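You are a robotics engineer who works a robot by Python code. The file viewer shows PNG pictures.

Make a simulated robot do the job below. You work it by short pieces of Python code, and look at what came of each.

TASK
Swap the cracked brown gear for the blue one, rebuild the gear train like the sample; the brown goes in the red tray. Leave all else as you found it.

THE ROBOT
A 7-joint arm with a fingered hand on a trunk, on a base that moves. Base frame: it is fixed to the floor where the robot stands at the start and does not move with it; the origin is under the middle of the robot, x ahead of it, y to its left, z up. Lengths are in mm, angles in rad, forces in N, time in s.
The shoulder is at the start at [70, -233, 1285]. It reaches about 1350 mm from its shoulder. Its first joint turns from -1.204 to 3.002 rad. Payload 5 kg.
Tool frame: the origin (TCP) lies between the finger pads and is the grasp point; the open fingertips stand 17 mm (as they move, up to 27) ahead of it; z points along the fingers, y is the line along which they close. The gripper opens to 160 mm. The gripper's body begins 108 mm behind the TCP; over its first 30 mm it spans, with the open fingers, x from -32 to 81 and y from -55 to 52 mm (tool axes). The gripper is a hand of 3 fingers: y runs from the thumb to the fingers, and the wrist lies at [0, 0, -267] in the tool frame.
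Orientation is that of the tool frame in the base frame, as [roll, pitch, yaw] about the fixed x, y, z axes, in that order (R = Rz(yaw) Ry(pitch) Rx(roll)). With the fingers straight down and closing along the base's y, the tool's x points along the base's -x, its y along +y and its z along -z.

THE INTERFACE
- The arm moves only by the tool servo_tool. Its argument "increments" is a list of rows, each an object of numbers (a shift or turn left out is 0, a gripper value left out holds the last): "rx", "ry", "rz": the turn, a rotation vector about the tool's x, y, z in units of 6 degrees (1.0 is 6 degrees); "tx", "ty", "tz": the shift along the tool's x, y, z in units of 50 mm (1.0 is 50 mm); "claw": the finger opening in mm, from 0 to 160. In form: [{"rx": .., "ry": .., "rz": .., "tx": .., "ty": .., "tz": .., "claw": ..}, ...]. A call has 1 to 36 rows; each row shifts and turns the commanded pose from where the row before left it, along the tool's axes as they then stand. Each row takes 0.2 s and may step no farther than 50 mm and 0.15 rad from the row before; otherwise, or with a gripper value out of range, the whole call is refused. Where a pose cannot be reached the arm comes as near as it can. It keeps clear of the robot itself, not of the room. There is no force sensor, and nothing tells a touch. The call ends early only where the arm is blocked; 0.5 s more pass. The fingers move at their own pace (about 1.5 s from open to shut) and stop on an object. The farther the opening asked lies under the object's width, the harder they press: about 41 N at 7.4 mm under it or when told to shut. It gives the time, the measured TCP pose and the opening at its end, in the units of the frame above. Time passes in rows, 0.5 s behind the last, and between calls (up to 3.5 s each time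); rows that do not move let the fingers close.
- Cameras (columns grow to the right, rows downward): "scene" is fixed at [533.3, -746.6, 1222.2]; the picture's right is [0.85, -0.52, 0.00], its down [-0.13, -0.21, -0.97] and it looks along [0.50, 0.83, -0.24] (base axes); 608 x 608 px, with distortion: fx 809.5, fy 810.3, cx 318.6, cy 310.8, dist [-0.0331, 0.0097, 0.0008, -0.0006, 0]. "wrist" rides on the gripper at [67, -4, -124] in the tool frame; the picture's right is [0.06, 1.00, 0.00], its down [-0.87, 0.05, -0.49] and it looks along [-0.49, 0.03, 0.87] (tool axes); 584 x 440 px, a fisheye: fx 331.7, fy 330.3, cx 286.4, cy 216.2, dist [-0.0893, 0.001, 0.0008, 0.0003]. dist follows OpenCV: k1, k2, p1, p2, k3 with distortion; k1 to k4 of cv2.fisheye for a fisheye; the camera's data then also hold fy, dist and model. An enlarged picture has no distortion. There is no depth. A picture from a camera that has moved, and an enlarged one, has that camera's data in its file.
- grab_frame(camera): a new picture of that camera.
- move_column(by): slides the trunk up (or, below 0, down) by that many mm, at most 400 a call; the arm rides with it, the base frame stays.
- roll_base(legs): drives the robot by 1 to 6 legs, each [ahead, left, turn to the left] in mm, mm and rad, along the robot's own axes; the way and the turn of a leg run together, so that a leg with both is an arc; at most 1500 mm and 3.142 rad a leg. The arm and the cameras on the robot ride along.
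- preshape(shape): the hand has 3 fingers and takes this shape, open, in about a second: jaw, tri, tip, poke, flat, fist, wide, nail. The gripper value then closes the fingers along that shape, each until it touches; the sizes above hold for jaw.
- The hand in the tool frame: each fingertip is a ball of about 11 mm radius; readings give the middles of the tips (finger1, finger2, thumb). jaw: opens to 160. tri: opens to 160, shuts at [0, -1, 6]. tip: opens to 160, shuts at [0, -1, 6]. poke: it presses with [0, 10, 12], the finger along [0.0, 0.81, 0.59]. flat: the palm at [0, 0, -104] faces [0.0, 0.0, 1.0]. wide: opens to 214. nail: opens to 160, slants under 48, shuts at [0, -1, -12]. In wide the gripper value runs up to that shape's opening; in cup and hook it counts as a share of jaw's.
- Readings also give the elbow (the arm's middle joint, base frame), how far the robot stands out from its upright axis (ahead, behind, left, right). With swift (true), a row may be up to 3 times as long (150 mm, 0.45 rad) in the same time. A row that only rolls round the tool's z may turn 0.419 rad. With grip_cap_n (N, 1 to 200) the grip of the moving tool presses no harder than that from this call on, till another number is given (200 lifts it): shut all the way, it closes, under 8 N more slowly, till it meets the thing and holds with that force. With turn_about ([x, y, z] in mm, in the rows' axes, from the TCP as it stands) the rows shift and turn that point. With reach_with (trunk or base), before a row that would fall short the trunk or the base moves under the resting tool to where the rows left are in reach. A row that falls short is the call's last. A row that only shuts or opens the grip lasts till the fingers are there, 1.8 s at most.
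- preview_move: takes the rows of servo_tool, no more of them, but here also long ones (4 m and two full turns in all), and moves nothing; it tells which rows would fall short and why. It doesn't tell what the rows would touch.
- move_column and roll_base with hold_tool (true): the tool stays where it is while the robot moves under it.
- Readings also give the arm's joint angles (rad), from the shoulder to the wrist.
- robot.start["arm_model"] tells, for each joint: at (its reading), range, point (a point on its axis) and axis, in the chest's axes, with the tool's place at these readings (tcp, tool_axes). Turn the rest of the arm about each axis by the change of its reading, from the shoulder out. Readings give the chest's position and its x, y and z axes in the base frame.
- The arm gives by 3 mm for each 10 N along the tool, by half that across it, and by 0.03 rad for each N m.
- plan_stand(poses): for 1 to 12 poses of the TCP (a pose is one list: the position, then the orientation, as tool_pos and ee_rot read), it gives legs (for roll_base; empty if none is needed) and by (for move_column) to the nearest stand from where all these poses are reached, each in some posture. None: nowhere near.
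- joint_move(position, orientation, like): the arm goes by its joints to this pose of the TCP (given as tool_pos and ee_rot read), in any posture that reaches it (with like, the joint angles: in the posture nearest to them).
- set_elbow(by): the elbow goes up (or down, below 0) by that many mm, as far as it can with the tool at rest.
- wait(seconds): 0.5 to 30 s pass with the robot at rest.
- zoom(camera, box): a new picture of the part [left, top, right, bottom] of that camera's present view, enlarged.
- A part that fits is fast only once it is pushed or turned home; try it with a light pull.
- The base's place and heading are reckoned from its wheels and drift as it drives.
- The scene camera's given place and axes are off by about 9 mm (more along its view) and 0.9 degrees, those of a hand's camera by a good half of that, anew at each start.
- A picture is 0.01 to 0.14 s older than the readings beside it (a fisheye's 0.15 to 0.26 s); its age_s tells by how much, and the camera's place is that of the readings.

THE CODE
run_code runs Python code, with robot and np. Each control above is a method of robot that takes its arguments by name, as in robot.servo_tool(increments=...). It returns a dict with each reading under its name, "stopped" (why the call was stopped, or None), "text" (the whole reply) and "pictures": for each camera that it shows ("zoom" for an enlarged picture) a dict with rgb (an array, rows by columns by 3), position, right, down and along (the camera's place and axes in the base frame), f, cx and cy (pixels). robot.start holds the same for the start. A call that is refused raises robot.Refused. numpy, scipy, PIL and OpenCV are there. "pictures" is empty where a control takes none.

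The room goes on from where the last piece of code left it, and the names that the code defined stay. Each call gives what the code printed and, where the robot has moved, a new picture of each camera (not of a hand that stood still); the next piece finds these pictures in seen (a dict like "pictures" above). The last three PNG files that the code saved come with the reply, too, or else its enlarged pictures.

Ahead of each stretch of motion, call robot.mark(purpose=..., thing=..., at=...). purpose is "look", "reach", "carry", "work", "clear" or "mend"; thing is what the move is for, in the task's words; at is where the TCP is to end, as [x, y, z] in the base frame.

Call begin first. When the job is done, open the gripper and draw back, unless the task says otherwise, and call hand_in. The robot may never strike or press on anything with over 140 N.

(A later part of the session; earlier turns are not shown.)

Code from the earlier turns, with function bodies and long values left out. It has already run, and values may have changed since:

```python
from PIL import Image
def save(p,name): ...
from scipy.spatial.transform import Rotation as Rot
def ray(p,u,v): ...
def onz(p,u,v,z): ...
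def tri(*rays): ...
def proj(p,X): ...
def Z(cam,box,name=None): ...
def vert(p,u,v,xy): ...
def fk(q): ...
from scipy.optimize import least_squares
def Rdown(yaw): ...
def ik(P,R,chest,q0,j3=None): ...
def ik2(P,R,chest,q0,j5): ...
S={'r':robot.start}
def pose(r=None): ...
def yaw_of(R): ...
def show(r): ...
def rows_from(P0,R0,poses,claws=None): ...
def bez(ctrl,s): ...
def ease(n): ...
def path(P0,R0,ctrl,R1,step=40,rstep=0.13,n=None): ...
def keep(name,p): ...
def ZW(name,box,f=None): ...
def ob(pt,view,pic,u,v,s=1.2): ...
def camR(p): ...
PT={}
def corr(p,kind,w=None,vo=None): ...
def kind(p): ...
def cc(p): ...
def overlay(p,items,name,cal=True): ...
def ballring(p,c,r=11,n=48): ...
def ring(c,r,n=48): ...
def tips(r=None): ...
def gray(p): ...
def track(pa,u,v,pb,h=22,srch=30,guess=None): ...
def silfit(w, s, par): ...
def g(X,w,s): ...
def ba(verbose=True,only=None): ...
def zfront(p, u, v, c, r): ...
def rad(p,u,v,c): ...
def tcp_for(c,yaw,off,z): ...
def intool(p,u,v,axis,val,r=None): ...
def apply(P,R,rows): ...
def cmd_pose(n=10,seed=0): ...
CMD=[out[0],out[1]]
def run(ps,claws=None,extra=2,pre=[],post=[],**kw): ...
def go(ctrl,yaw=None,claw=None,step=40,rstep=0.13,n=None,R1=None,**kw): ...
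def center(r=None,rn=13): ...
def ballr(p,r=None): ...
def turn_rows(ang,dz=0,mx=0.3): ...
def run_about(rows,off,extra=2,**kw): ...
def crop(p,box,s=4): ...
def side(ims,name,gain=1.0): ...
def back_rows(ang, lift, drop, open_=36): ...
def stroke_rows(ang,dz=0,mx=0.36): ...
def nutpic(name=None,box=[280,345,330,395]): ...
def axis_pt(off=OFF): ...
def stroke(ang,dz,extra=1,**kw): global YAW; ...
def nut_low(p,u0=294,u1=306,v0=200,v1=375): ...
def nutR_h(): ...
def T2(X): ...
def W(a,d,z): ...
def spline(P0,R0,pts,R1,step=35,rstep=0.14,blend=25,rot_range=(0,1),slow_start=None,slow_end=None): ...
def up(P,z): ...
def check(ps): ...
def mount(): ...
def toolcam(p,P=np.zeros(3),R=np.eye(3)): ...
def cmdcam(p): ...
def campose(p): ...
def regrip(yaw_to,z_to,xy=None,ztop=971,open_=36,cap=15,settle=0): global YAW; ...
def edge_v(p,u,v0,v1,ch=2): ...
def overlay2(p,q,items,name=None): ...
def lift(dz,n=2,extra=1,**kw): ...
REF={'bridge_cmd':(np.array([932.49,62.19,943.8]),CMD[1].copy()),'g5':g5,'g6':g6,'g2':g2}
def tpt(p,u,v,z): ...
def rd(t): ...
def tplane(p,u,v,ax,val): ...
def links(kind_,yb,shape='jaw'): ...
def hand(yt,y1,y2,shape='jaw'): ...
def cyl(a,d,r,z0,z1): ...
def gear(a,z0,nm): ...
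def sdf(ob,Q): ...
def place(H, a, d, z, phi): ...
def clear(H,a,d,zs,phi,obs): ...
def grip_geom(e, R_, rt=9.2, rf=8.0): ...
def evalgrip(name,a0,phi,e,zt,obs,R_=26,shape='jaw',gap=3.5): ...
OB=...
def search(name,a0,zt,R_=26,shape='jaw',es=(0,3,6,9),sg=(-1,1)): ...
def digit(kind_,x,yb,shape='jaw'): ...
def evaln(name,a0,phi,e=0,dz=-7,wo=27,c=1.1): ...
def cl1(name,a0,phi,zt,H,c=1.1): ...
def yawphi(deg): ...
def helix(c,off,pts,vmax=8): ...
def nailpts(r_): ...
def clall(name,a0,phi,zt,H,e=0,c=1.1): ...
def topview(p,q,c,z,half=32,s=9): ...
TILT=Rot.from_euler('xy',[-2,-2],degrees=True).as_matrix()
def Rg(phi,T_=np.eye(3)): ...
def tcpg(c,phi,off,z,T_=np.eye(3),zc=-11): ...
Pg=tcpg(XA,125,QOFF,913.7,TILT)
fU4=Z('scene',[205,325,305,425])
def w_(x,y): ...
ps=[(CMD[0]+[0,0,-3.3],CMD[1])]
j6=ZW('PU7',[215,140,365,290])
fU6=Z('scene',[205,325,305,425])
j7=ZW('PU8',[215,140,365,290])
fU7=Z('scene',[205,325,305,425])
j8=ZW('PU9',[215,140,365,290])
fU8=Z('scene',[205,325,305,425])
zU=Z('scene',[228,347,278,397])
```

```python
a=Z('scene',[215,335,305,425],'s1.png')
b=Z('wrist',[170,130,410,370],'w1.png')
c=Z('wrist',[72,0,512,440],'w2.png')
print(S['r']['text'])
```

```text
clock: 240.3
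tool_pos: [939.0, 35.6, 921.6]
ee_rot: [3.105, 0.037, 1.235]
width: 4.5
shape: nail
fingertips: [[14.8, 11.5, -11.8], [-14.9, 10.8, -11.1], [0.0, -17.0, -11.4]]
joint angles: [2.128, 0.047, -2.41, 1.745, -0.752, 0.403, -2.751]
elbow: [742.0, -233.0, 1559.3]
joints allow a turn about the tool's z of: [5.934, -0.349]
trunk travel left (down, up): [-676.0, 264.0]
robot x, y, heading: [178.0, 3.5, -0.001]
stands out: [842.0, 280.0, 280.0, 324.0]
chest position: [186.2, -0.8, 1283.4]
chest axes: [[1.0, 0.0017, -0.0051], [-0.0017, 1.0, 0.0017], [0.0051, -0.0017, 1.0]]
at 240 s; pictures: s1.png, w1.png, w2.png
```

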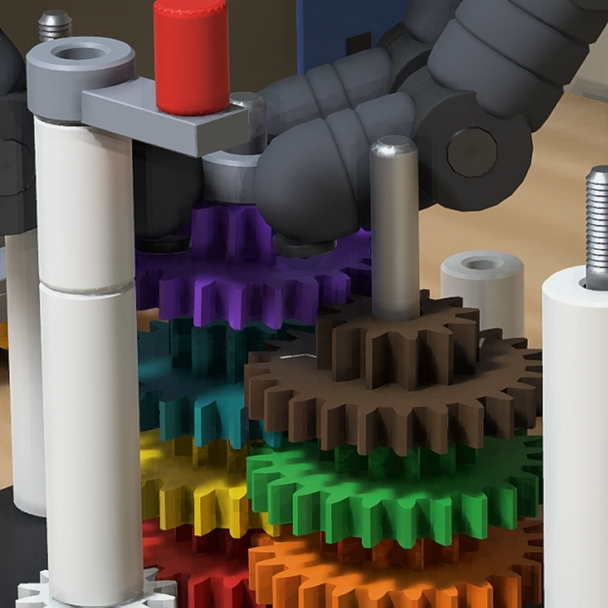

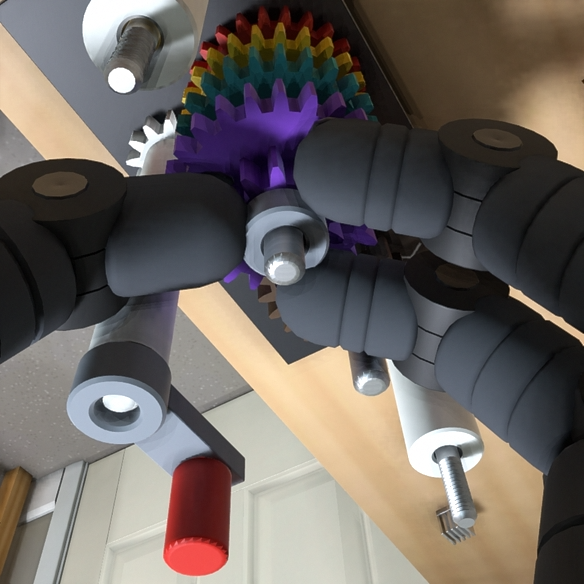

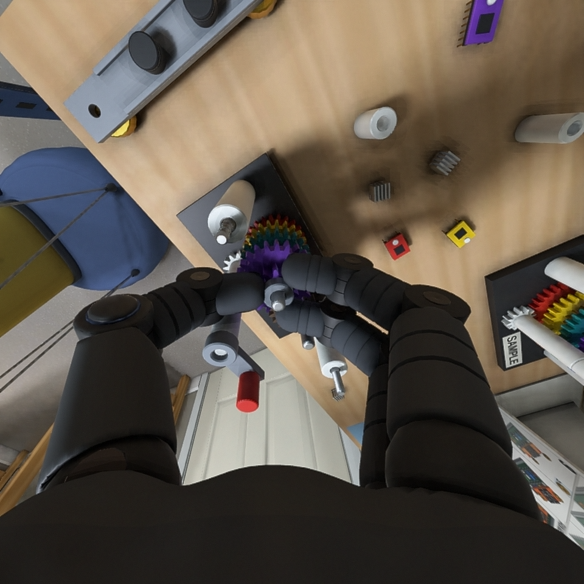

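```python
P,R=pose()
H=hand(-17,11.5,10.8,'nail')
print(H.shape); print(np.round(H,1))
Q=np.array([P+R@h[:3] for h in H]); QW=np.array([list(T2(q))[:2]+[q[2]] for q in Q])
for k,o in OB['purple'].items():
    d=sdf(o,QW)-H[:,3]; i=d.argmin(); print(k,round(d[i],1),i,np.round(QW[i],1))
print([np.round(list(T2(t))[:2]+[t[2]],1) for t in tips()])
```

```text
(216, 4)
[[   0.    17.   -13.2   11.7]
 [   0.    11.   -15.1   11.7]
 [   0.     5.1  -17.    11.7]
 [   0.    -0.9  -18.8   11.7]
 [   0.    -6.8  -20.7   11.7]
 [   0.    -6.8  -20.7   12.5]
 [   0.   -14.3  -26.8   12.5]
 [   0.   -21.7  -32.8   12.5]
 [   0.   -29.2  -38.8   12.5]
 [   0.   -36.6  -44.9   12.5]
 [   0.   -44.1  -50.9   12.5]
 [   0.   -51.6  -57.    12.5]
 [   0.   -51.6  -57.    14. ]
 [   0.   -48.8  -67.    14. ]
 [   0.   -46.1  -77.    14. ]
 [   0.   -43.4  -87.    14. ]
 [   0.   -40.7  -97.    14. ]
 [   0.   -38.  -107.    14. ]
 [ -12.     4.2  -20.7    1. ]
 [  12.     4.2  -20.7    1. ]
 [ -12.     2.7  -15.2    1. ]
 [  12.     2.7  -15.2    1. ]
 [ -12.    -1.3  -11.2    1. ]
 [  12.    -1.3  -11.2    1. ]
 [ -12.    -6.8   -9.7    1. ]
 [  12.    -6.8   -9.7    1. ]
 [ -12.   -12.3  -11.2    1. ]
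 [  12.   -12.3  -11.2    1. ]
 [ -12.   -16.3  -15.2    1. ]
 [  12.   -16.3  -15.2    1. ]
 [ -12.   -17.8  -20.7    1. ]
 [  12.   -17.8  -20.7    1. ]
 [ -12.   -16.3  -26.2    1. ]
 [  12.   -16.3  -26.2    1. ]
 [ -12.   -12.3  -30.2    1. ]
 [  12.   -12.3  -30.2    1. ]
 [ -12.    -6.8  -31.7    1. ]
 [  12.    -6.8  -31.7    1. ]
 [ -12.    -1.3  -30.2    1. ]
 [  12.    -1.3  -30.2    1. ]
 [ -12.     2.7  -26.2    1. ]
 [  12.     2.7  -26.2    1. ]
 [ -15.   -38.6  -57.     1. ]
 [  15.   -38.6  -57.     1. ]
 [ -15.   -40.3  -50.5    1. ]
 [  15.   -40.3  -50.5    1. ]
 [ -15.   -45.   -45.7    1. ]
 [  15.   -45.   -45.7    1. ]
 [ -15.   -51.6  -44.     1. ]
 [  15.   -51.6  -44.     1. ]
 [ -15.   -58.   -45.7    1. ]
 [  15.   -58.   -45.7    1. ]
 [ -15.   -62.8  -50.5    1. ]
 [  15.   -62.8  -50.5    1. ]
 [ -15.   -64.6  -57.     1. ]
 [  15.   -64.6  -57.     1. ]
 [ -15.   -62.8  -63.5    1. ]
 [  15.   -62.8  -63.5    1. ]
 [ -15.   -58.   -68.3    1. ]
 [  15.   -58.   -68.3    1. ]
 [ -15.   -51.6  -70.     1. ]
 [  15.   -51.6  -70.     1. ]
 [ -15.   -45.1  -68.3    1. ]
 [  15.   -45.1  -68.3    1. ]
 [ -15.   -40.3  -63.5    1. ]
 [  15.   -40.3  -63.5    1. ]
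 [  -5.7   25.1   -2.6    0.8]
 [   0.    25.1   -2.6    0.8]
 [   5.7   25.1   -2.6    0.8]
 [  -5.7   17.    -2.6    0.8]
 [   0.    17.    -2.6    0.8]
 [   5.7   17.    -2.6    0.8]
 [  15.    11.5  -12.2   10.4]
 [  15.    17.2  -14.4   10.4]
 [  15.    22.9  -16.6   10.4]
 [  15.    28.6  -18.8   10.4]
 [  15.    34.3  -21.    10.4]
 [  15.    34.3  -21.    11. ]
 [  15.    37.5  -27.2   11. ]
 [  15.    40.8  -33.3   11. ]
 [  15.    44.   -39.5   11. ]
 [  15.    47.2  -45.7   11. ]
 [  15.    50.5  -51.8   11. ]
 [  15.    53.7  -58.    11. ]
 [  15.    53.7  -58.    12. ]
 [  15.    50.   -67.6   12. ]
 [  15.    46.2  -77.2   12. ]
 [  15.    42.5  -86.8   12. ]
 [  15.    38.7  -96.4   12. ]
 [  15.    35.  -106.    12. ]
 [   4.    43.8  -21.     1. ]
 [  26.    43.8  -21.     1. ]
 [   4.    42.5  -16.2    1. ]
 [  26.    42.5  -16.2    1. ]
 [   4.    39.   -12.8    1. ]
 [  26.    39.   -12.8    1. ]
 [   4.    34.3  -11.5    1. ]
 [  26.    34.3  -11.5    1. ]
 [   4.    29.6  -12.8    1. ]
 [  26.    29.6  -12.8    1. ]
 [   4.    26.1  -16.2    1. ]
 [  26.    26.1  -16.2    1. ]
 [   4.    24.8  -21.     1. ]
 [  26.    24.8  -21.     1. ]
 [   4.    26.1  -25.7    1. ]
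 [  26.    26.1  -25.7    1. ]
 [   4.    29.5  -29.2    1. ]
 [  26.    29.5  -29.2    1. ]
 [   4.    34.3  -30.5    1. ]
 [  26.    34.3  -30.5    1. ]
 [   4.    39.   -29.2    1. ]
 [  26.    39.   -29.2    1. ]
 [   4.    42.5  -25.8    1. ]
 [  26.    42.5  -25.8    1. ]
 [   3.    64.2  -58.     1. ]
 [  27.    64.2  -58.     1. ]
 [   3.    62.8  -52.8    1. ]
 [  27.    62.8  -52.8    1. ]
 [   3.    59.   -48.9    1. ]
 [  27.    59.   -48.9    1. ]
 [   3.    53.7  -47.5    1. ]
 [  27.    53.7  -47.5    1. ]
 [   3.    48.5  -48.9    1. ]
 [  27.    48.5  -48.9    1. ]
 [   3.    44.6  -52.8    1. ]
 [  27.    44.6  -52.8    1. ]
 [   3.    43.2  -58.     1. ]
 [  27.    43.2  -58.     1. ]
 [   3.    44.6  -63.2    1. ]
 [  27.    44.6  -63.2    1. ]
 [   3.    48.5  -67.1    1. ]
 [  27.    48.5  -67.1    1. ]
 [   3.    53.7  -68.5    1. ]
 [  27.    53.7  -68.5    1. ]
 [   3.    59.   -67.1    1. ]
 [  27.    59.   -67.1    1. ]
 [   3.    62.8  -63.3    1. ]
 [  27.    62.8  -63.3    1. ]
 [   9.3    4.8   -2.6    0.8]
 [  15.     4.8   -2.6    0.8]
 [  20.7    4.8   -2.6    0.8]
 [   9.3   11.5   -2.6    0.8]
 [  15.    11.5   -2.6    0.8]
 [  20.7   11.5   -2.6    0.8]
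 [ -15.    10.8  -12.2   10.4]
 [ -15.    16.5  -14.4   10.4]
 [ -15.    22.2  -16.6   10.4]
 [ -15.    27.9  -18.8   10.4]
 [ -15.    33.6  -21.    10.4]
 [ -15.    33.6  -21.    11. ]
 [ -15.    36.9  -27.2   11. ]
 [ -15.    40.2  -33.3   11. ]
 [ -15.    43.5  -39.5   11. ]
 [ -15.    46.8  -45.7   11. ]
 [ -15.    50.1  -51.8   11. ]
 [ -15.    53.4  -58.    11. ]
 [ -15.    53.4  -58.    12. ]
 [ -15.    49.7  -67.6   12. ]
 [ -15.    46.   -77.2   12. ]
 [ -15.    42.4  -86.8   12. ]
 [ -15.    38.7  -96.4   12. ]
 [ -15.    35.  -106.    12. ]
 [ -26.    43.1  -21.     1. ]
 [  -4.    43.1  -21.     1. ]
 [ -26.    41.8  -16.2    1. ]
 [  -4.    41.8  -16.2    1. ]
 [ -26.    38.4  -12.8    1. ]
 [  -4.    38.4  -12.8    1. ]
 [ -26.    33.6  -11.5    1. ]
 [  -4.    33.6  -11.5    1. ]
 [ -26.    28.8  -12.8    1. ]
 [  -4.    28.8  -12.8    1. ]
 [ -26.    25.4  -16.2    1. ]
 [  -4.    25.4  -16.2    1. ]
 [ -26.    24.1  -21.     1. ]
 [  -4.    24.1  -21.     1. ]
 [ -26.    25.4  -25.7    1. ]
 [  -4.    25.4  -25.7    1. ]
 [ -26.    28.8  -29.2    1. ]
 [  -4.    28.8  -29.2    1. ]
 [ -26.    33.6  -30.5    1. ]
 [  -4.    33.6  -30.5    1. ]
 [ -26.    38.3  -29.2    1. ]
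 [  -4.    38.3  -29.2    1. ]
 [ -26.    41.8  -25.8    1. ]
 [  -4.    41.8  -25.8    1. ]
 [ -27.    63.9  -58.     1. ]
 [  -3.    63.9  -58.     1. ]
 [ -27.    62.5  -52.8    1. ]
 [  -3.    62.5  -52.8    1. ]
 [ -27.    58.7  -48.9    1. ]
 [  -3.    58.7  -48.9    1. ]
 [ -27.    53.4  -47.5    1. ]
 [  -3.    53.4  -47.5    1. ]
 [ -27.    48.2  -48.9    1. ]
 [  -3.    48.2  -48.9    1. ]
 [ -27.    44.3  -52.8    1. ]
 [  -3.    44.3  -52.8    1. ]
 [ -27.    42.9  -58.     1. ]
 [  -3.    42.9  -58.     1. ]
 [ -27.    44.3  -63.2    1. ]
 [  -3.    44.3  -63.2    1. ]
 [ -27.    48.2  -67.1    1. ]
 [  -3.    48.2  -67.1    1. ]
 [ -27.    53.4  -68.5    1. ]
 [  -3.    53.4  -68.5    1. ]
 [ -27.    58.7  -67.1    1. ]
 [  -3.    58.7  -67.1    1. ]
 [ -27.    62.5  -63.3    1. ]
 [  -3.    62.5  -63.3    1. ]
 [ -20.7    4.1   -2.6    0.8]
 [ -15.     4.1   -2.6    0.8]
 [  -9.3    4.1   -2.6    0.8]
 [ -20.7   10.8   -2.6    0.8]
 [ -15.    10.8   -2.6    0.8]
 [  -9.3   10.8   -2.6    0.8]]
postR 33.2 164 [ 39.2  19.1 940.3]
studR 39.6 164 [ 39.2  19.1 940.3]
postL 17.1 29 [103.6  -6.4 935.7]
studL 22.1 7 [ 97.8 -17.9 953.6]
col 2.4 7 [ 97.8 -17.9 953.6]
hub 0.7 8 [102.4 -24.  959.3]
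knob 25.6 34 [ 82.5 -17.1 951.8]
arm 6.7 7 [ 97.8 -17.9 953.6]
shA -14.1 3 [ 85.1  -0.7 940.4]
shB 0.1 174 [ 49.6   4.6 944.4]
brownW 16.5 212 [ 73.8  -1.9 924.7]
brownP 7.8 213 [ 60.7  -3.  925.4]
tealW 23.4 140 [ 97.9  16.  923.6]
tealP 14.3 139 [ 93.3  12.7 923.8]
[array([ 89.7,  17.9, 933.3]), array([ 65.8,   0.2, 933.6]), array([ 94. , -13.9, 932.4])]
at 240 s; pictures: none, as the robot has not moved
```

```python
def clr_at(P,R,H,name='purple',lim=6):
    Q=np.array([P+R@h[:3] for h in H]); QW=np.array([list(T2(q))[:2]+[q[2]] for q in Q]); out={}
    for k,o in OB[name].items():
        d=sdf(o,QW)-H[:,3]; i=d.argmin()
        if d[i]<lim: out[k]=(round(float(d[i]),1),int(i))
    return out
H=hand(17,11.5,10.8,'nail')
P,R=pose()
for dz in (0,3,6,10,15,20,25,30):
    print(dz,clr_at(P+[0,0,dz],R,H))
print(T2(P),T2(CMD[0]))
```

```text
0 {'col': (0.6, 18), 'hub': (3.3, 38), 'shA': (1.7, 0), 'shB': (0.1, 174)}
3 {'col': (0.6, 18), 'hub': (2.0, 38), 'shA': (1.7, 0), 'shB': (0.2, 174)}
6 {'col': (0.6, 18), 'hub': (0.4, 40), 'shA': (1.7, 0), 'shB': (0.8, 172)}
10 {'col': (0.6, 18), 'hub': (0.1, 40), 'shA': (1.7, 0), 'shB': (1.1, 146)}
15 {'col': (0.6, 20), 'hub': (-0.4, 18), 'shA': (1.9, 0), 'shB': (2.6, 145)}
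20 {'col': (1.6, 20), 'hub': (-0.4, 18), 'shA': (3.5, 0), 'shB': (5.2, 145)}
25 {'col': (3.2, 22), 'hub': (-0.4, 20), 'shA': (4.4, 67)}
30 {'hub': (1.1, 22)}
[ 83.65   0.11 921.6 ] [ 84.18   1.47 925.5 ]
at 240 s; pictures: none, as the robot has not moved
```

```python
P,R=pose()
print(R.T@(W(83.65,0,930)-P))
for dz in (0,3,6,10,15,20,25,30,35):
    s=''
    for ph in (123,125,127,129,131,134):
        R1=Rg(ph,TILT); c=clr_at(P+[0,0,dz],R1,H,lim=20)
        s+=' | %d: B%.1f c%.1f'%(ph,c.get('shB',(9,))[0],min(c.get('col',(9,))[0],c.get('hub',(9,))[0],c.get('arm',(9,))[0]))
    print(dz,s)
```

```text
[-0.37  0.21 -8.39]
0  | 123: B1.4 c-0.8 | 125: B0.2 c0.4 | 127: B-0.9 c1.5 | 129: B-2.0 c2.6 | 131: B-2.9 c3.7 | 134: B-4.3 c5.4
3  | 123: B1.4 c-0.8 | 125: B0.2 c0.4 | 127: B-0.7 c1.5 | 129: B-1.5 c2.6 | 131: B-2.7 c3.7 | 134: B-4.3 c5.4
6  | 123: B1.7 c-0.8 | 125: B0.9 c0.3 | 127: B-0.3 c1.3 | 129: B-1.5 c2.4 | 131: B-2.4 c3.5 | 134: B-2.4 c5.3
10  | 123: B1.9 c-1.3 | 125: B1.2 c-0.1 | 127: B0.4 c1.1 | 129: B-0.3 c2.3 | 131: B-1.0 c3.4 | 134: B-1.9 c4.9
15  | 123: B2.9 c-1.7 | 125: B2.5 c-0.6 | 127: B2.2 c0.5 | 129: B1.9 c1.6 | 131: B1.4 c2.7 | 134: B0.7 c4.4
20  | 123: B5.5 c-1.8 | 125: B5.2 c-0.6 | 127: B4.9 c0.5 | 129: B4.7 c1.6 | 131: B4.5 c2.7 | 134: B4.3 c4.4
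25  | 123: B8.7 c-1.8 | 125: B8.7 c-0.6 | 127: B8.6 c0.6 | 129: B8.4 c1.8 | 131: B8.3 c2.9 | 134: B8.1 c4.7
30  | 123: B11.6 c-0.4 | 125: B11.8 c0.9 | 127: B12.0 c2.1 | 129: B12.3 c3.0 | 131: B12.4 c3.9 | 134: B12.4 c5.1
35  | 123: B15.4 c2.7 | 125: B15.5 c3.2 | 127: B15.7 c3.9 | 129: B15.9 c4.8 | 131: B16.2 c5.5 | 134: B16.6 c6.6
at 240 s; pictures: none, as the robot has not moved
```

```python
c=W(83.3,0.8,0)
robot.mark(purpose='carry',thing='purple gear with its spacer ring',at=[float(c[0]),float(c[1]),935])
P0=CMD[0].copy(); ps=[]
for z,ph,f in ((926.5,126,0.6),(928.5,126.8,1),(931,127.2,1),(933.5,127.6,1),(935,128,1)):
    p=P0+(np.array([c[0],c[1],0])-P0)*f; p[2]=z; ps.append((p,Rg(ph,TILT)))
r=run(ps,extra=2)
a=Z('scene',[215,325,305,415],'s1.png')
b=Z('wrist',[170,130,410,370],'w1.png')
```

```text
t 241.8 stop None P [940.3  36.9 934.6] yaw -1.957 z-axis [  2.4  -4.4 -99.9] w 3.7 tips [[14.8, 11.5, -11.8], [-14.9, 10.8, -11.1], [0.0, -17.0, -11.4]] q [2.14, 0.056, -2.396, 1.751, -0.766, 0.408, -2.704]
  cmd [939.76  35.46 935.  ] err [ 0.54  1.44 -0.4 ]
at 242 s; pictures: scene, wrist, s1.png, w1.png
```

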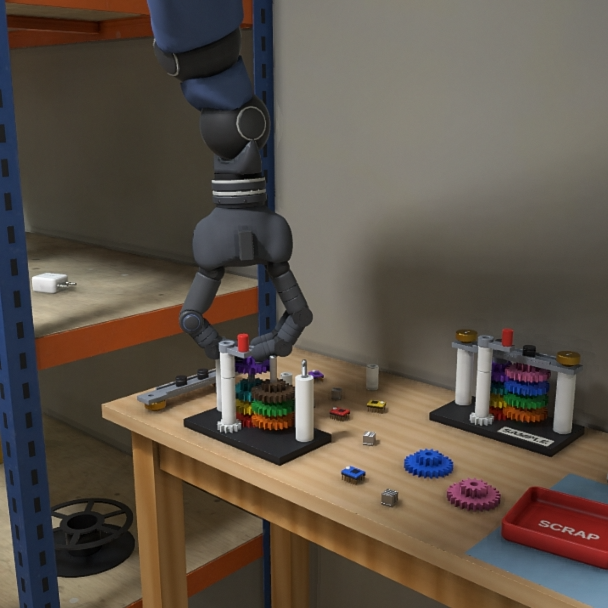

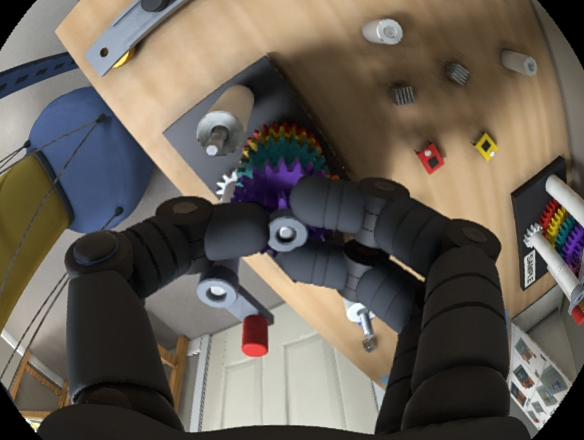

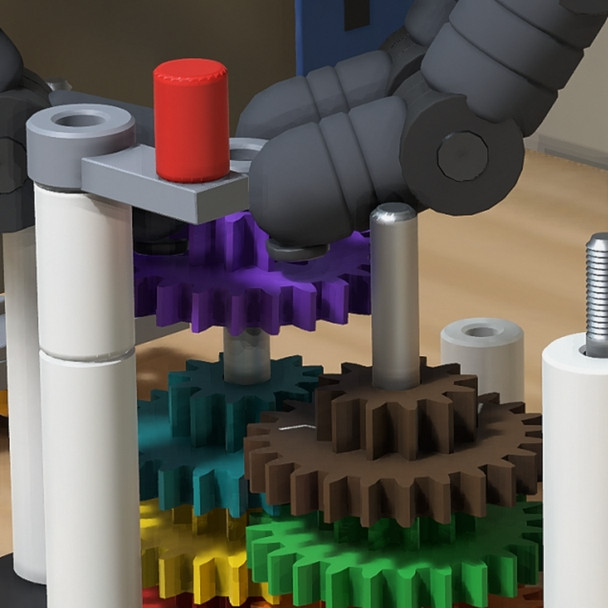

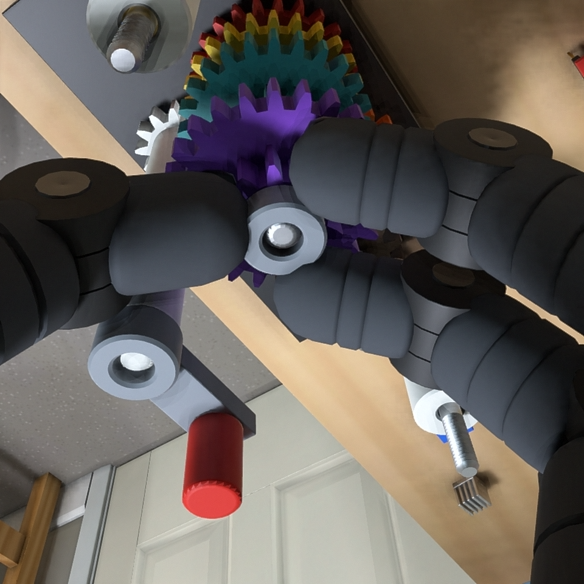

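```python
def circ(c,r,n=48): 
    t=np.linspace(0,2*np.pi,n,endpoint=False); return np.array(c)+np.c_[r*np.cos(t),r*np.sin(t),0*t]
def model_items():
    return [circ(W(130.9,0,934.1),10),circ(W(0,0,934.1),10),[W(130.9,0,952.8)],[W(0,0,952.8)],[W(83.65,0,947)],[W(47.5,0,947)],circ(W(83.7,-36,963.2),9),circ(W(57.1,-35.8,977.2),5.9)]
b=Z('wrist',[170,110,430,370]); REF['p1']=b; REF['p1pose']=(pose(),(CMD[0].copy(),CMD[1].copy()))
q=cc(b); print(campose(q)[0],pose()[0],CMD[0]); print(T2(campose(q)[0]))
overlay2(b,q,model_items()+[circ(W(83.65,0,951.3),9),circ(W(83.65,0,951.3),4.3)],'o1.png')
b2=Z('wrist',[250,195,330,275],'w1.png'); REF['p1z']=b2
```

```text
[941.13  42.24 939.5 ] [940.3  36.9 934.6] [939.76  35.46 935.  ]
[ 89.44   3.99 939.5 ]
at 242 s; pictures: o1.png, w1.png
```

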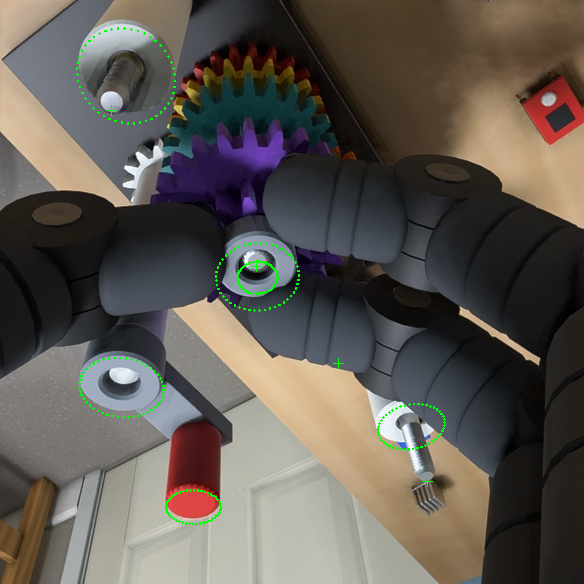

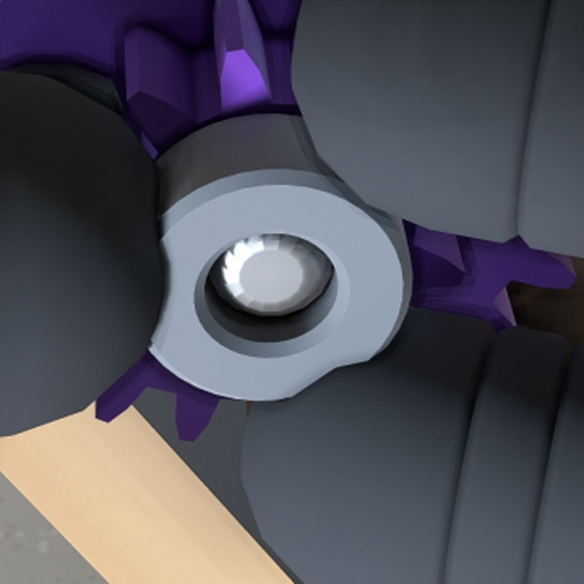

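```python
def pnp(p,pairs,rot=False,verbose=True):
    q0=cc(p)
    def mk(x):
        q=dict(q0); q['position']=np.array(q0['position'])+x[:3]
        if rot:
            Rr=Rot.from_rotvec(x[3:6]).as_matrix()
            for k in ('right','down','along'): q[k]=Rr@np.array(q0[k])
        return q
    def f(x):
        q=mk(x); e=[(proj(q,X)[0]-uv) for X,uv in pairs]; e=np.ravel(e)
        return np.r_[e,x[:3]*0.3,x[3:6]*150] if rot else np.r_[e,x[:3]*0.3]
    s=least_squares(f,np.zeros(6 if rot else 3))
    if verbose: print('shift',np.round(s.x[:3],2),np.round(s.x[3:],4),'res',np.round(s.fun[:2*len(pairs)],1))
    return mk(s.x),s.x
b=REF['p1']
side([crop(b,(92,81,132,121),7),crop(b,(83,341,163,421),4).resize((280,280)),crop(b,(153,465,233,545),4).resize((280,280)),crop(b,(406,456,446,496),7)],'c1.png')
```

```text
at 242 s; pictures: c1.png
```

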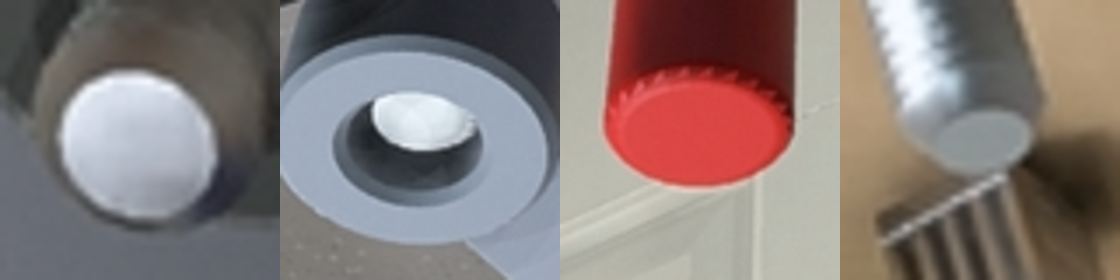

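```python
def cp(x,y,box,s): return (box[0]+(x+0.5)/s-0.5, box[1]+(y+0.5)/s-0.5)
def rezoom(pz,p,u,v):
    o,d=ray(pz,u,v); return tuple(proj(p,o+d*100)[0])
bz=REF['p1z']
pairs=[(W(130.9,0,952.8),cp(139,143,(92,81),7)),(PT['crank'],cp(408-280,149,(83,341),3.5)),(PT['knob'],cp(699-560,133,(153,465),3.5)),(W(0,0,952.8),cp(983-840,142,(406,456),7)),(W(83.65,0,947),rezoom(bz,b,272,280))]
q,x=pnp(b,pairs); q2,x2=pnp(b,pairs,rot=True)
print(T2(PT['crank']),T2(PT['knob']))
# ring top centre
uv=rezoom(bz,b,272,293)
for z in (948,949,950): print(z,T2(onz(q2,*uv,z)))
print('tool',T2(pose()[0]+x[:3]), 'cmd',T2(CMD[0]))
overlay2(b,q2,model_items()+[circ(W(83.65,0,948.7),8.4),circ(W(83.65,0,931.3),26,96),circ(W(83.65,0,940.7),14,48)],'o1.png')
```

```text
shift [-0.25 -1.35  0.36] [] res [-1.8  1.6  1.5 -0.6  0.5 -0.6  1.6  1.3 -1.1 -1.8]
shift [-1.29 -0.67 -0.61] [-0.01 -0.    0.01] res [-0.5  0.8  1.  -0.3  0.   0.1  0.1  1.2 -0.5 -1.6]
[ 83.72 -35.9  963.18] [ 57.1  -35.69 977.23]
948 [ 83.    -0.34 948.  ]
949 [ 83.61   0.02 949.  ]
950 [ 84.22   0.39 950.  ]
tool [ 83.31   1.11 934.96] cmd [ 83.3   0.8 935. ]
at 242 s; pictures: o1.png
```

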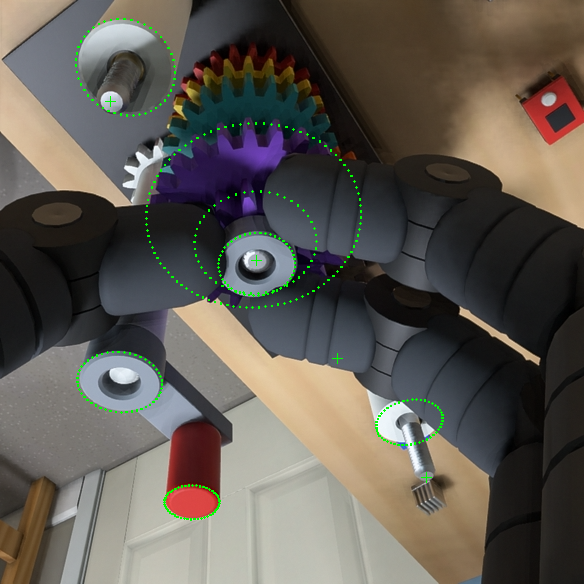

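```python
tgt=W(130.55,0.9,944.1)
robot.mark(purpose='carry',thing='purple gear with its spacer ring',at=[float(x) for x in tgt])
ps=[(W(83.3,0.8,z),Rg(ph,TILT)) for z,ph in ((938,128.3),(943.5,129),(949.5,129.6),(953.5,130),(955,130))]
r=run(ps,extra=2)
b=Z('wrist',[170,110,430,370],'w1.png'); REF['p2']=b
for nm,(u,v) in dict(ring=(228,268),ring2=(285,275),tooth=(249,122),pin=(248,200),tooth2=(190,150)).items():
    print(nm,np.round(np.array(track(REF['p1'],u,v,b,h=10,srch=15))-[u,v,0],2))
a=Z('scene',[215,305,305,395],'s1.png')
```

```text
t 243.3 stop None P [939.7  35.1 953.3] yaw -1.993 z-axis [  1.5  -4.6 -99.9] w 3.6 tips [[14.8, 11.5, -11.8], [-15.2, 11.3, -10.8], [0.3, -16.2, -11.9]] q [2.159, 0.066, -2.382, 1.747, -0.785, 0.442, -2.679]
  cmd [939.76  35.46 955.  ] err [-0.06 -0.36 -1.7 ]
ring [ 2.58 -0.76  0.95]
ring2 [ 3.77 -1.46  0.99]
tooth [ 3.2  11.89  0.84]
pin [2.35 1.2  0.98]
tooth2 [1.   0.56 0.74]
at 243 s; pictures: scene, wrist, w1.png, s1.png
```

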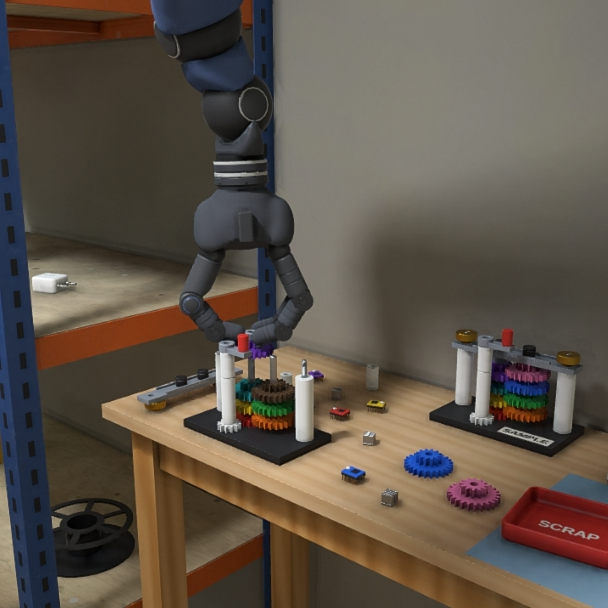

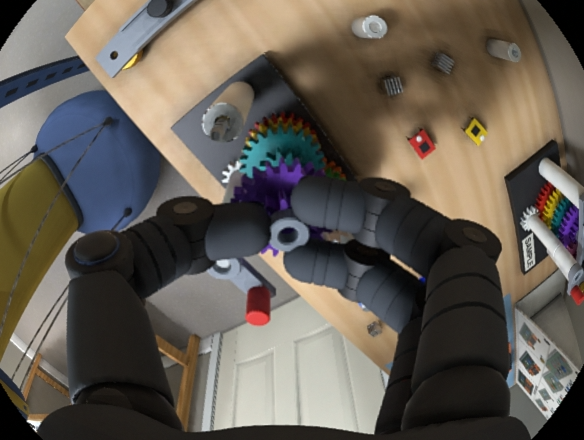

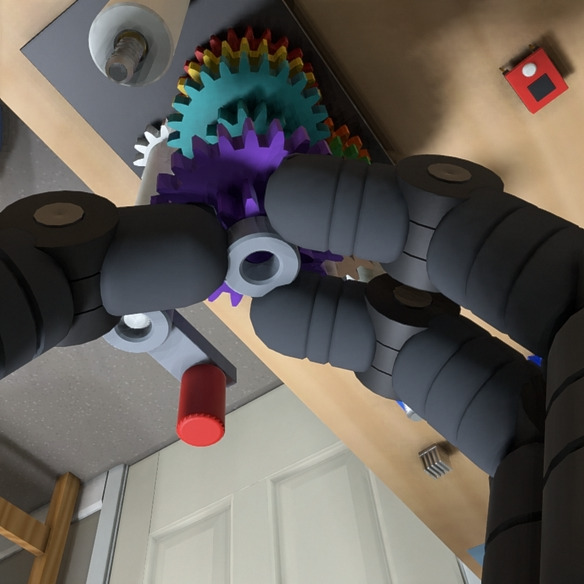

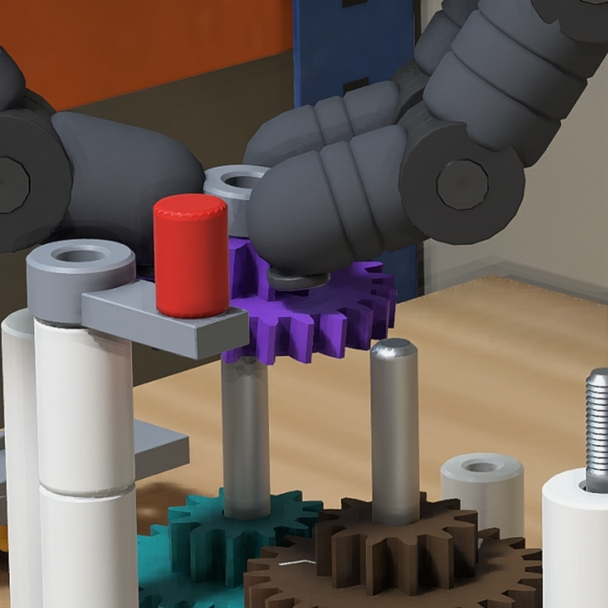

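```python
ps=spline(CMD[0],CMD[1],[W(83.5,1.2,962),W(90,3.5,969),W(124,1.5,970),W(130.4,0.8,969),W(130.4,0.8,966)],Rg(130,TILT),step=12,blend=4,slow_start=(6,3))
print(len(ps),np.round([T2(p[0]) for p in ps],1))
r=run(ps,extra=3)
b=Z('wrist',[170,110,430,370],'w1.png'); REF['p3']=b
for nm,(u,v) in dict(ring=(228,268),ring2=(285,275),pin=(248,200),tooth2=(190,150)).items():
    print(nm,np.round(np.array(track(REF['p1'],u,v,b,h=10,srch=15))-[u,v,0],2))
a=Z('scene',[185,300,275,390],'s1.png')
```

```text
8 [[ 83.4   1.  957.7]
 [ 83.7   1.2 960.3]
 [ 86.1   2.1 964.8]
 [ 95.2   3.2 969.2]
 [105.8   2.6 969.5]
 [116.4   1.9 969.8]
 [126.8   1.2 969.6]
 [130.4   0.8 966. ]]
t 246.2 stop None P [926.1  80.6 965.7] yaw -1.993 z-axis [  1.5  -4.6 -99.9] w 3.6 tips [[14.8, 11.5, -11.8], [-15.2, 10.7, -12.1], [0.3, -16.2, -11.9]] q [2.168, 0.012, -2.342, 1.733, -0.794, 0.464, -2.625]
  cmd [926.75  80.72 966.  ] err [-0.65 -0.12 -0.3 ]
ring [ 2.68 -0.81  0.95]
ring2 [ 3.99 -1.03  0.99]
pin [2.33 0.75 0.95]
tooth2 [1.02 0.86 0.81]
at 246 s; pictures: scene, wrist, w1.png, s1.png
```

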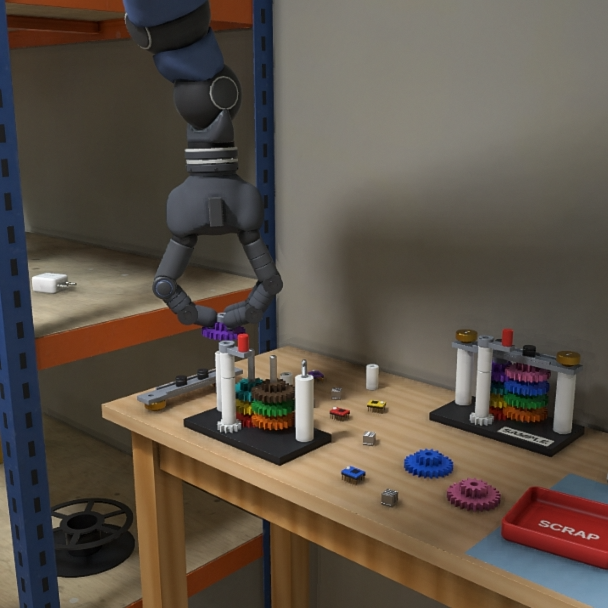

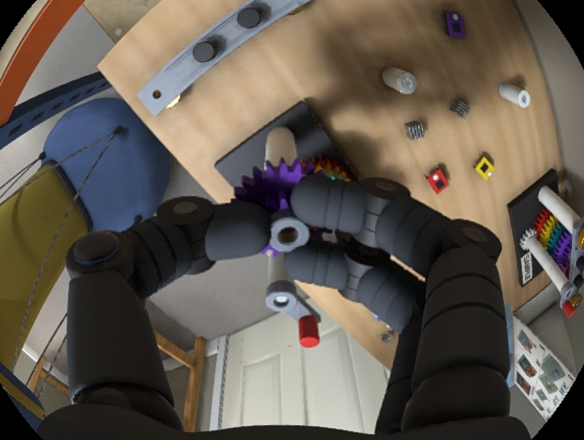

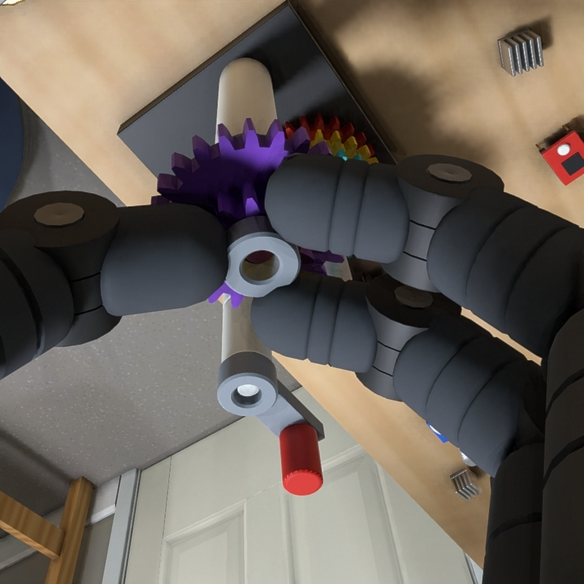

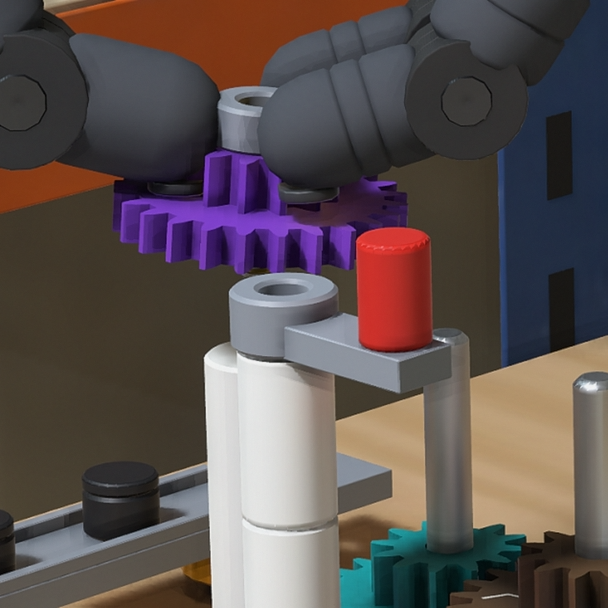

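```python
b=REF['p3']
side([crop(b,(217,360,277,420),5),crop(b,(273,450,333,510),5),crop(b,(230,235,290,295),5),crop(b,(100,110,160,170),5)],'c1.png')
overlay2(b,cmdcam(b),model_items()+[circ(W(130.9,0,980),8.4),circ(W(130.9,0,962.6),26,96),circ(W(130.9,0,861.1),10),[PT['baseFL']]],'o1.png')
```

```text
at 246 s; pictures: c1.png, o1.png
```

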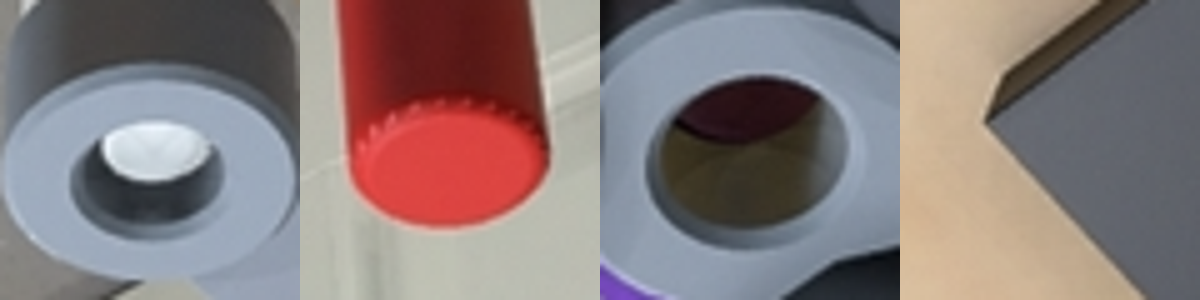

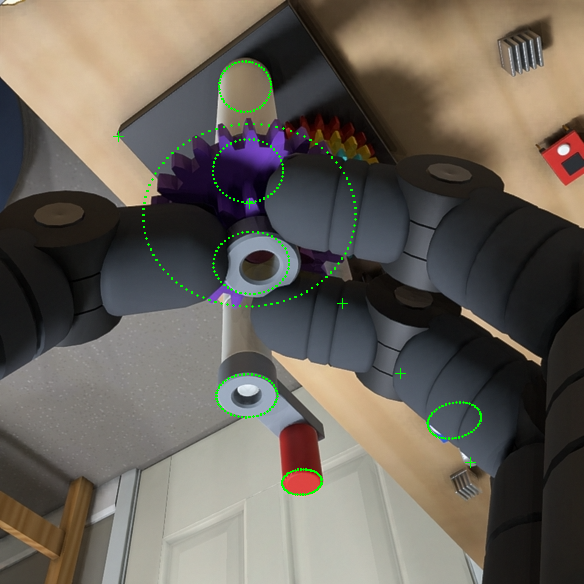

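```python
ps=[(W(130.85,0.3,z),Rg(130,TILT)) for z in (964.5,962,959,955,951,947.5,945.3,944.3)]
r=run(ps,extra=2)
b=Z('wrist',[170,110,430,370],'w1.png'); REF['p4']=b
for nm,(u,v) in dict(ring=(228,268),ring2=(285,275),pin=(248,200),tooth2=(190,150)).items():
    print(nm,np.round(np.array(track(REF['p1'],u,v,b,h=10,srch=15))-[u,v,0],2))
a=Z('scene',[185,310,275,400],'s1.png')
```

```text
t 248.3 stop None P [926.8  82.4 944.6] yaw -1.993 z-axis [  1.5  -4.6 -99.9] w 4.2 tips [[14.8, 11.5, -11.8], [-15.2, 10.7, -12.1], [-0.6, -16.0, -12.8]] q [2.14, 0.005, -2.351, 1.728, -0.787, 0.44, -2.623]
  cmd [926.14  81.02 944.3 ] err [0.66 1.38 0.3 ]
ring [2.46 0.49 0.95]
ring2 [ 4.17 -0.58  0.99]
pin [2.48 1.05 0.96]
tooth2 [1.1  0.84 0.81]
at 248 s; pictures: scene, wrist, w1.png, s1.png
```

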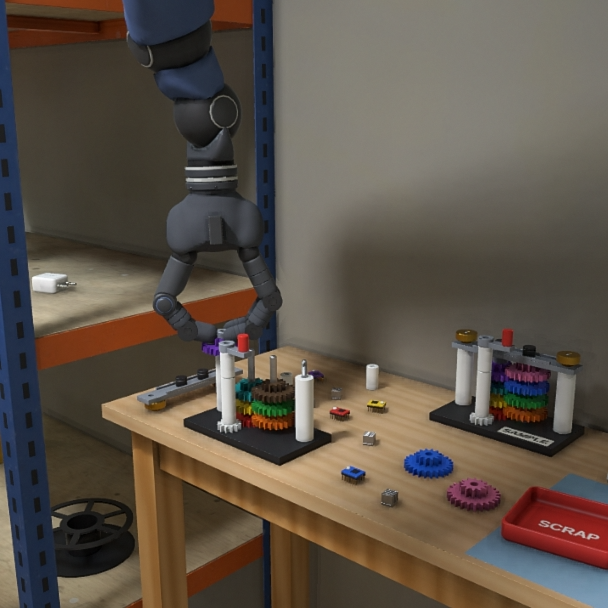

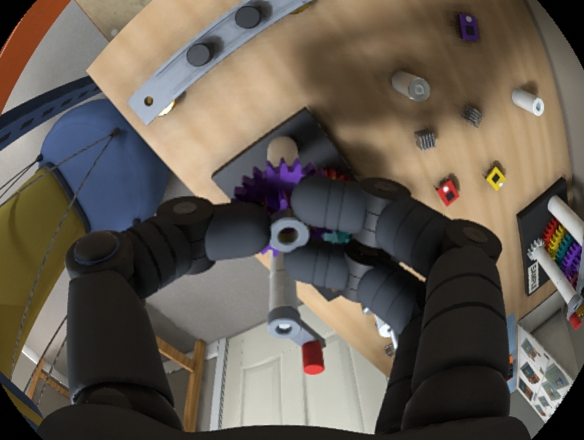

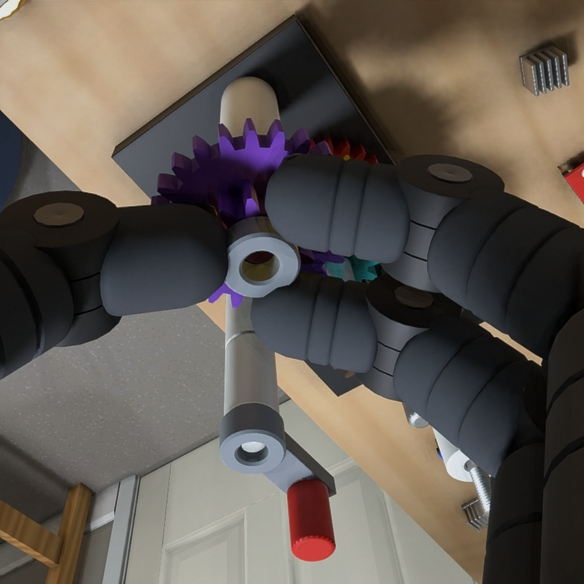

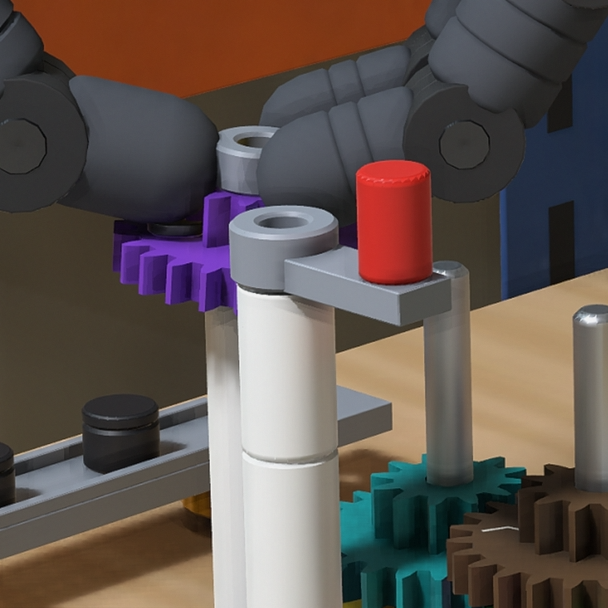

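```python
a=Z('scene',[245,365,301,421]); REF['brown_s']=a
q=cc(a)
def gear_pts(c,zb,th,part='both'):
    # th: angle (deg, in along/depth coordinates) of one pinion tooth; wheel teeth at th+dw
    out=[]
    for k in range(12):
        t=np.radians(th+30*k); out.append([W(c[0]+14*np.cos(t),c[1]+14*np.sin(t),zb+16)])
    return out
overlay2(a,q,[circ(W(47.5,0,916.8),14,72),circ(W(47.5,0,907.4),26,96),[W(47.5,0,947)],circ(W(47.5,0,916.8),4,24)],'o1.png')
save(a,'s1.png')
```

```text
at 248 s; pictures: o1.png, s1.png
```

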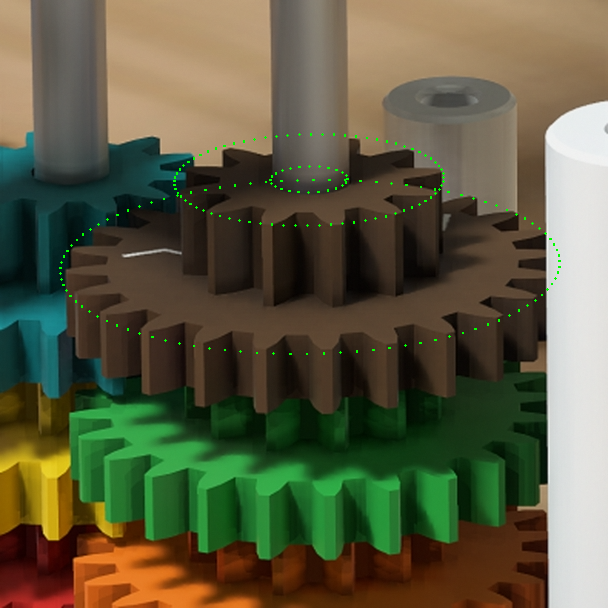

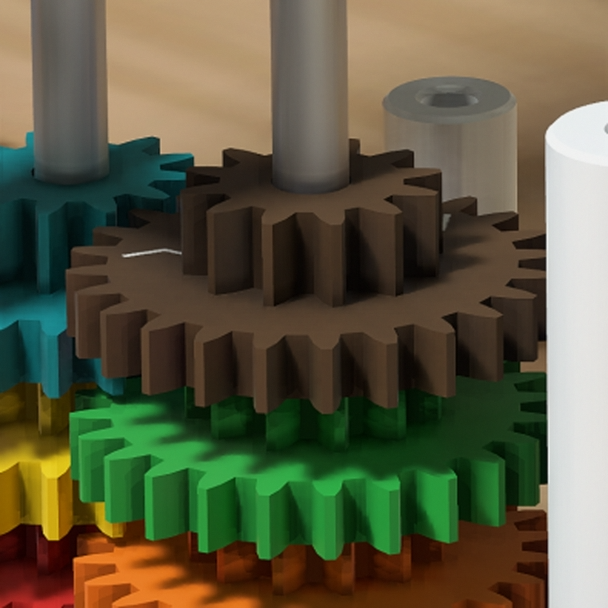

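```python
b=REF['pink_park'][2]
side([Image.fromarray(b['rgb']),Image.fromarray(REF['p4']['rgb'])],'c1.png',1.3)
bz=Z('wrist',[225,150,345,270],'w1.png'); REF['p4z']=bz
print(b['cx'],b['cy'],b['f'],REF['p4']['f'])
```

```text
277.0 296.7 1226.2 618.9
at 248 s; pictures: c1.png, w1.png
```

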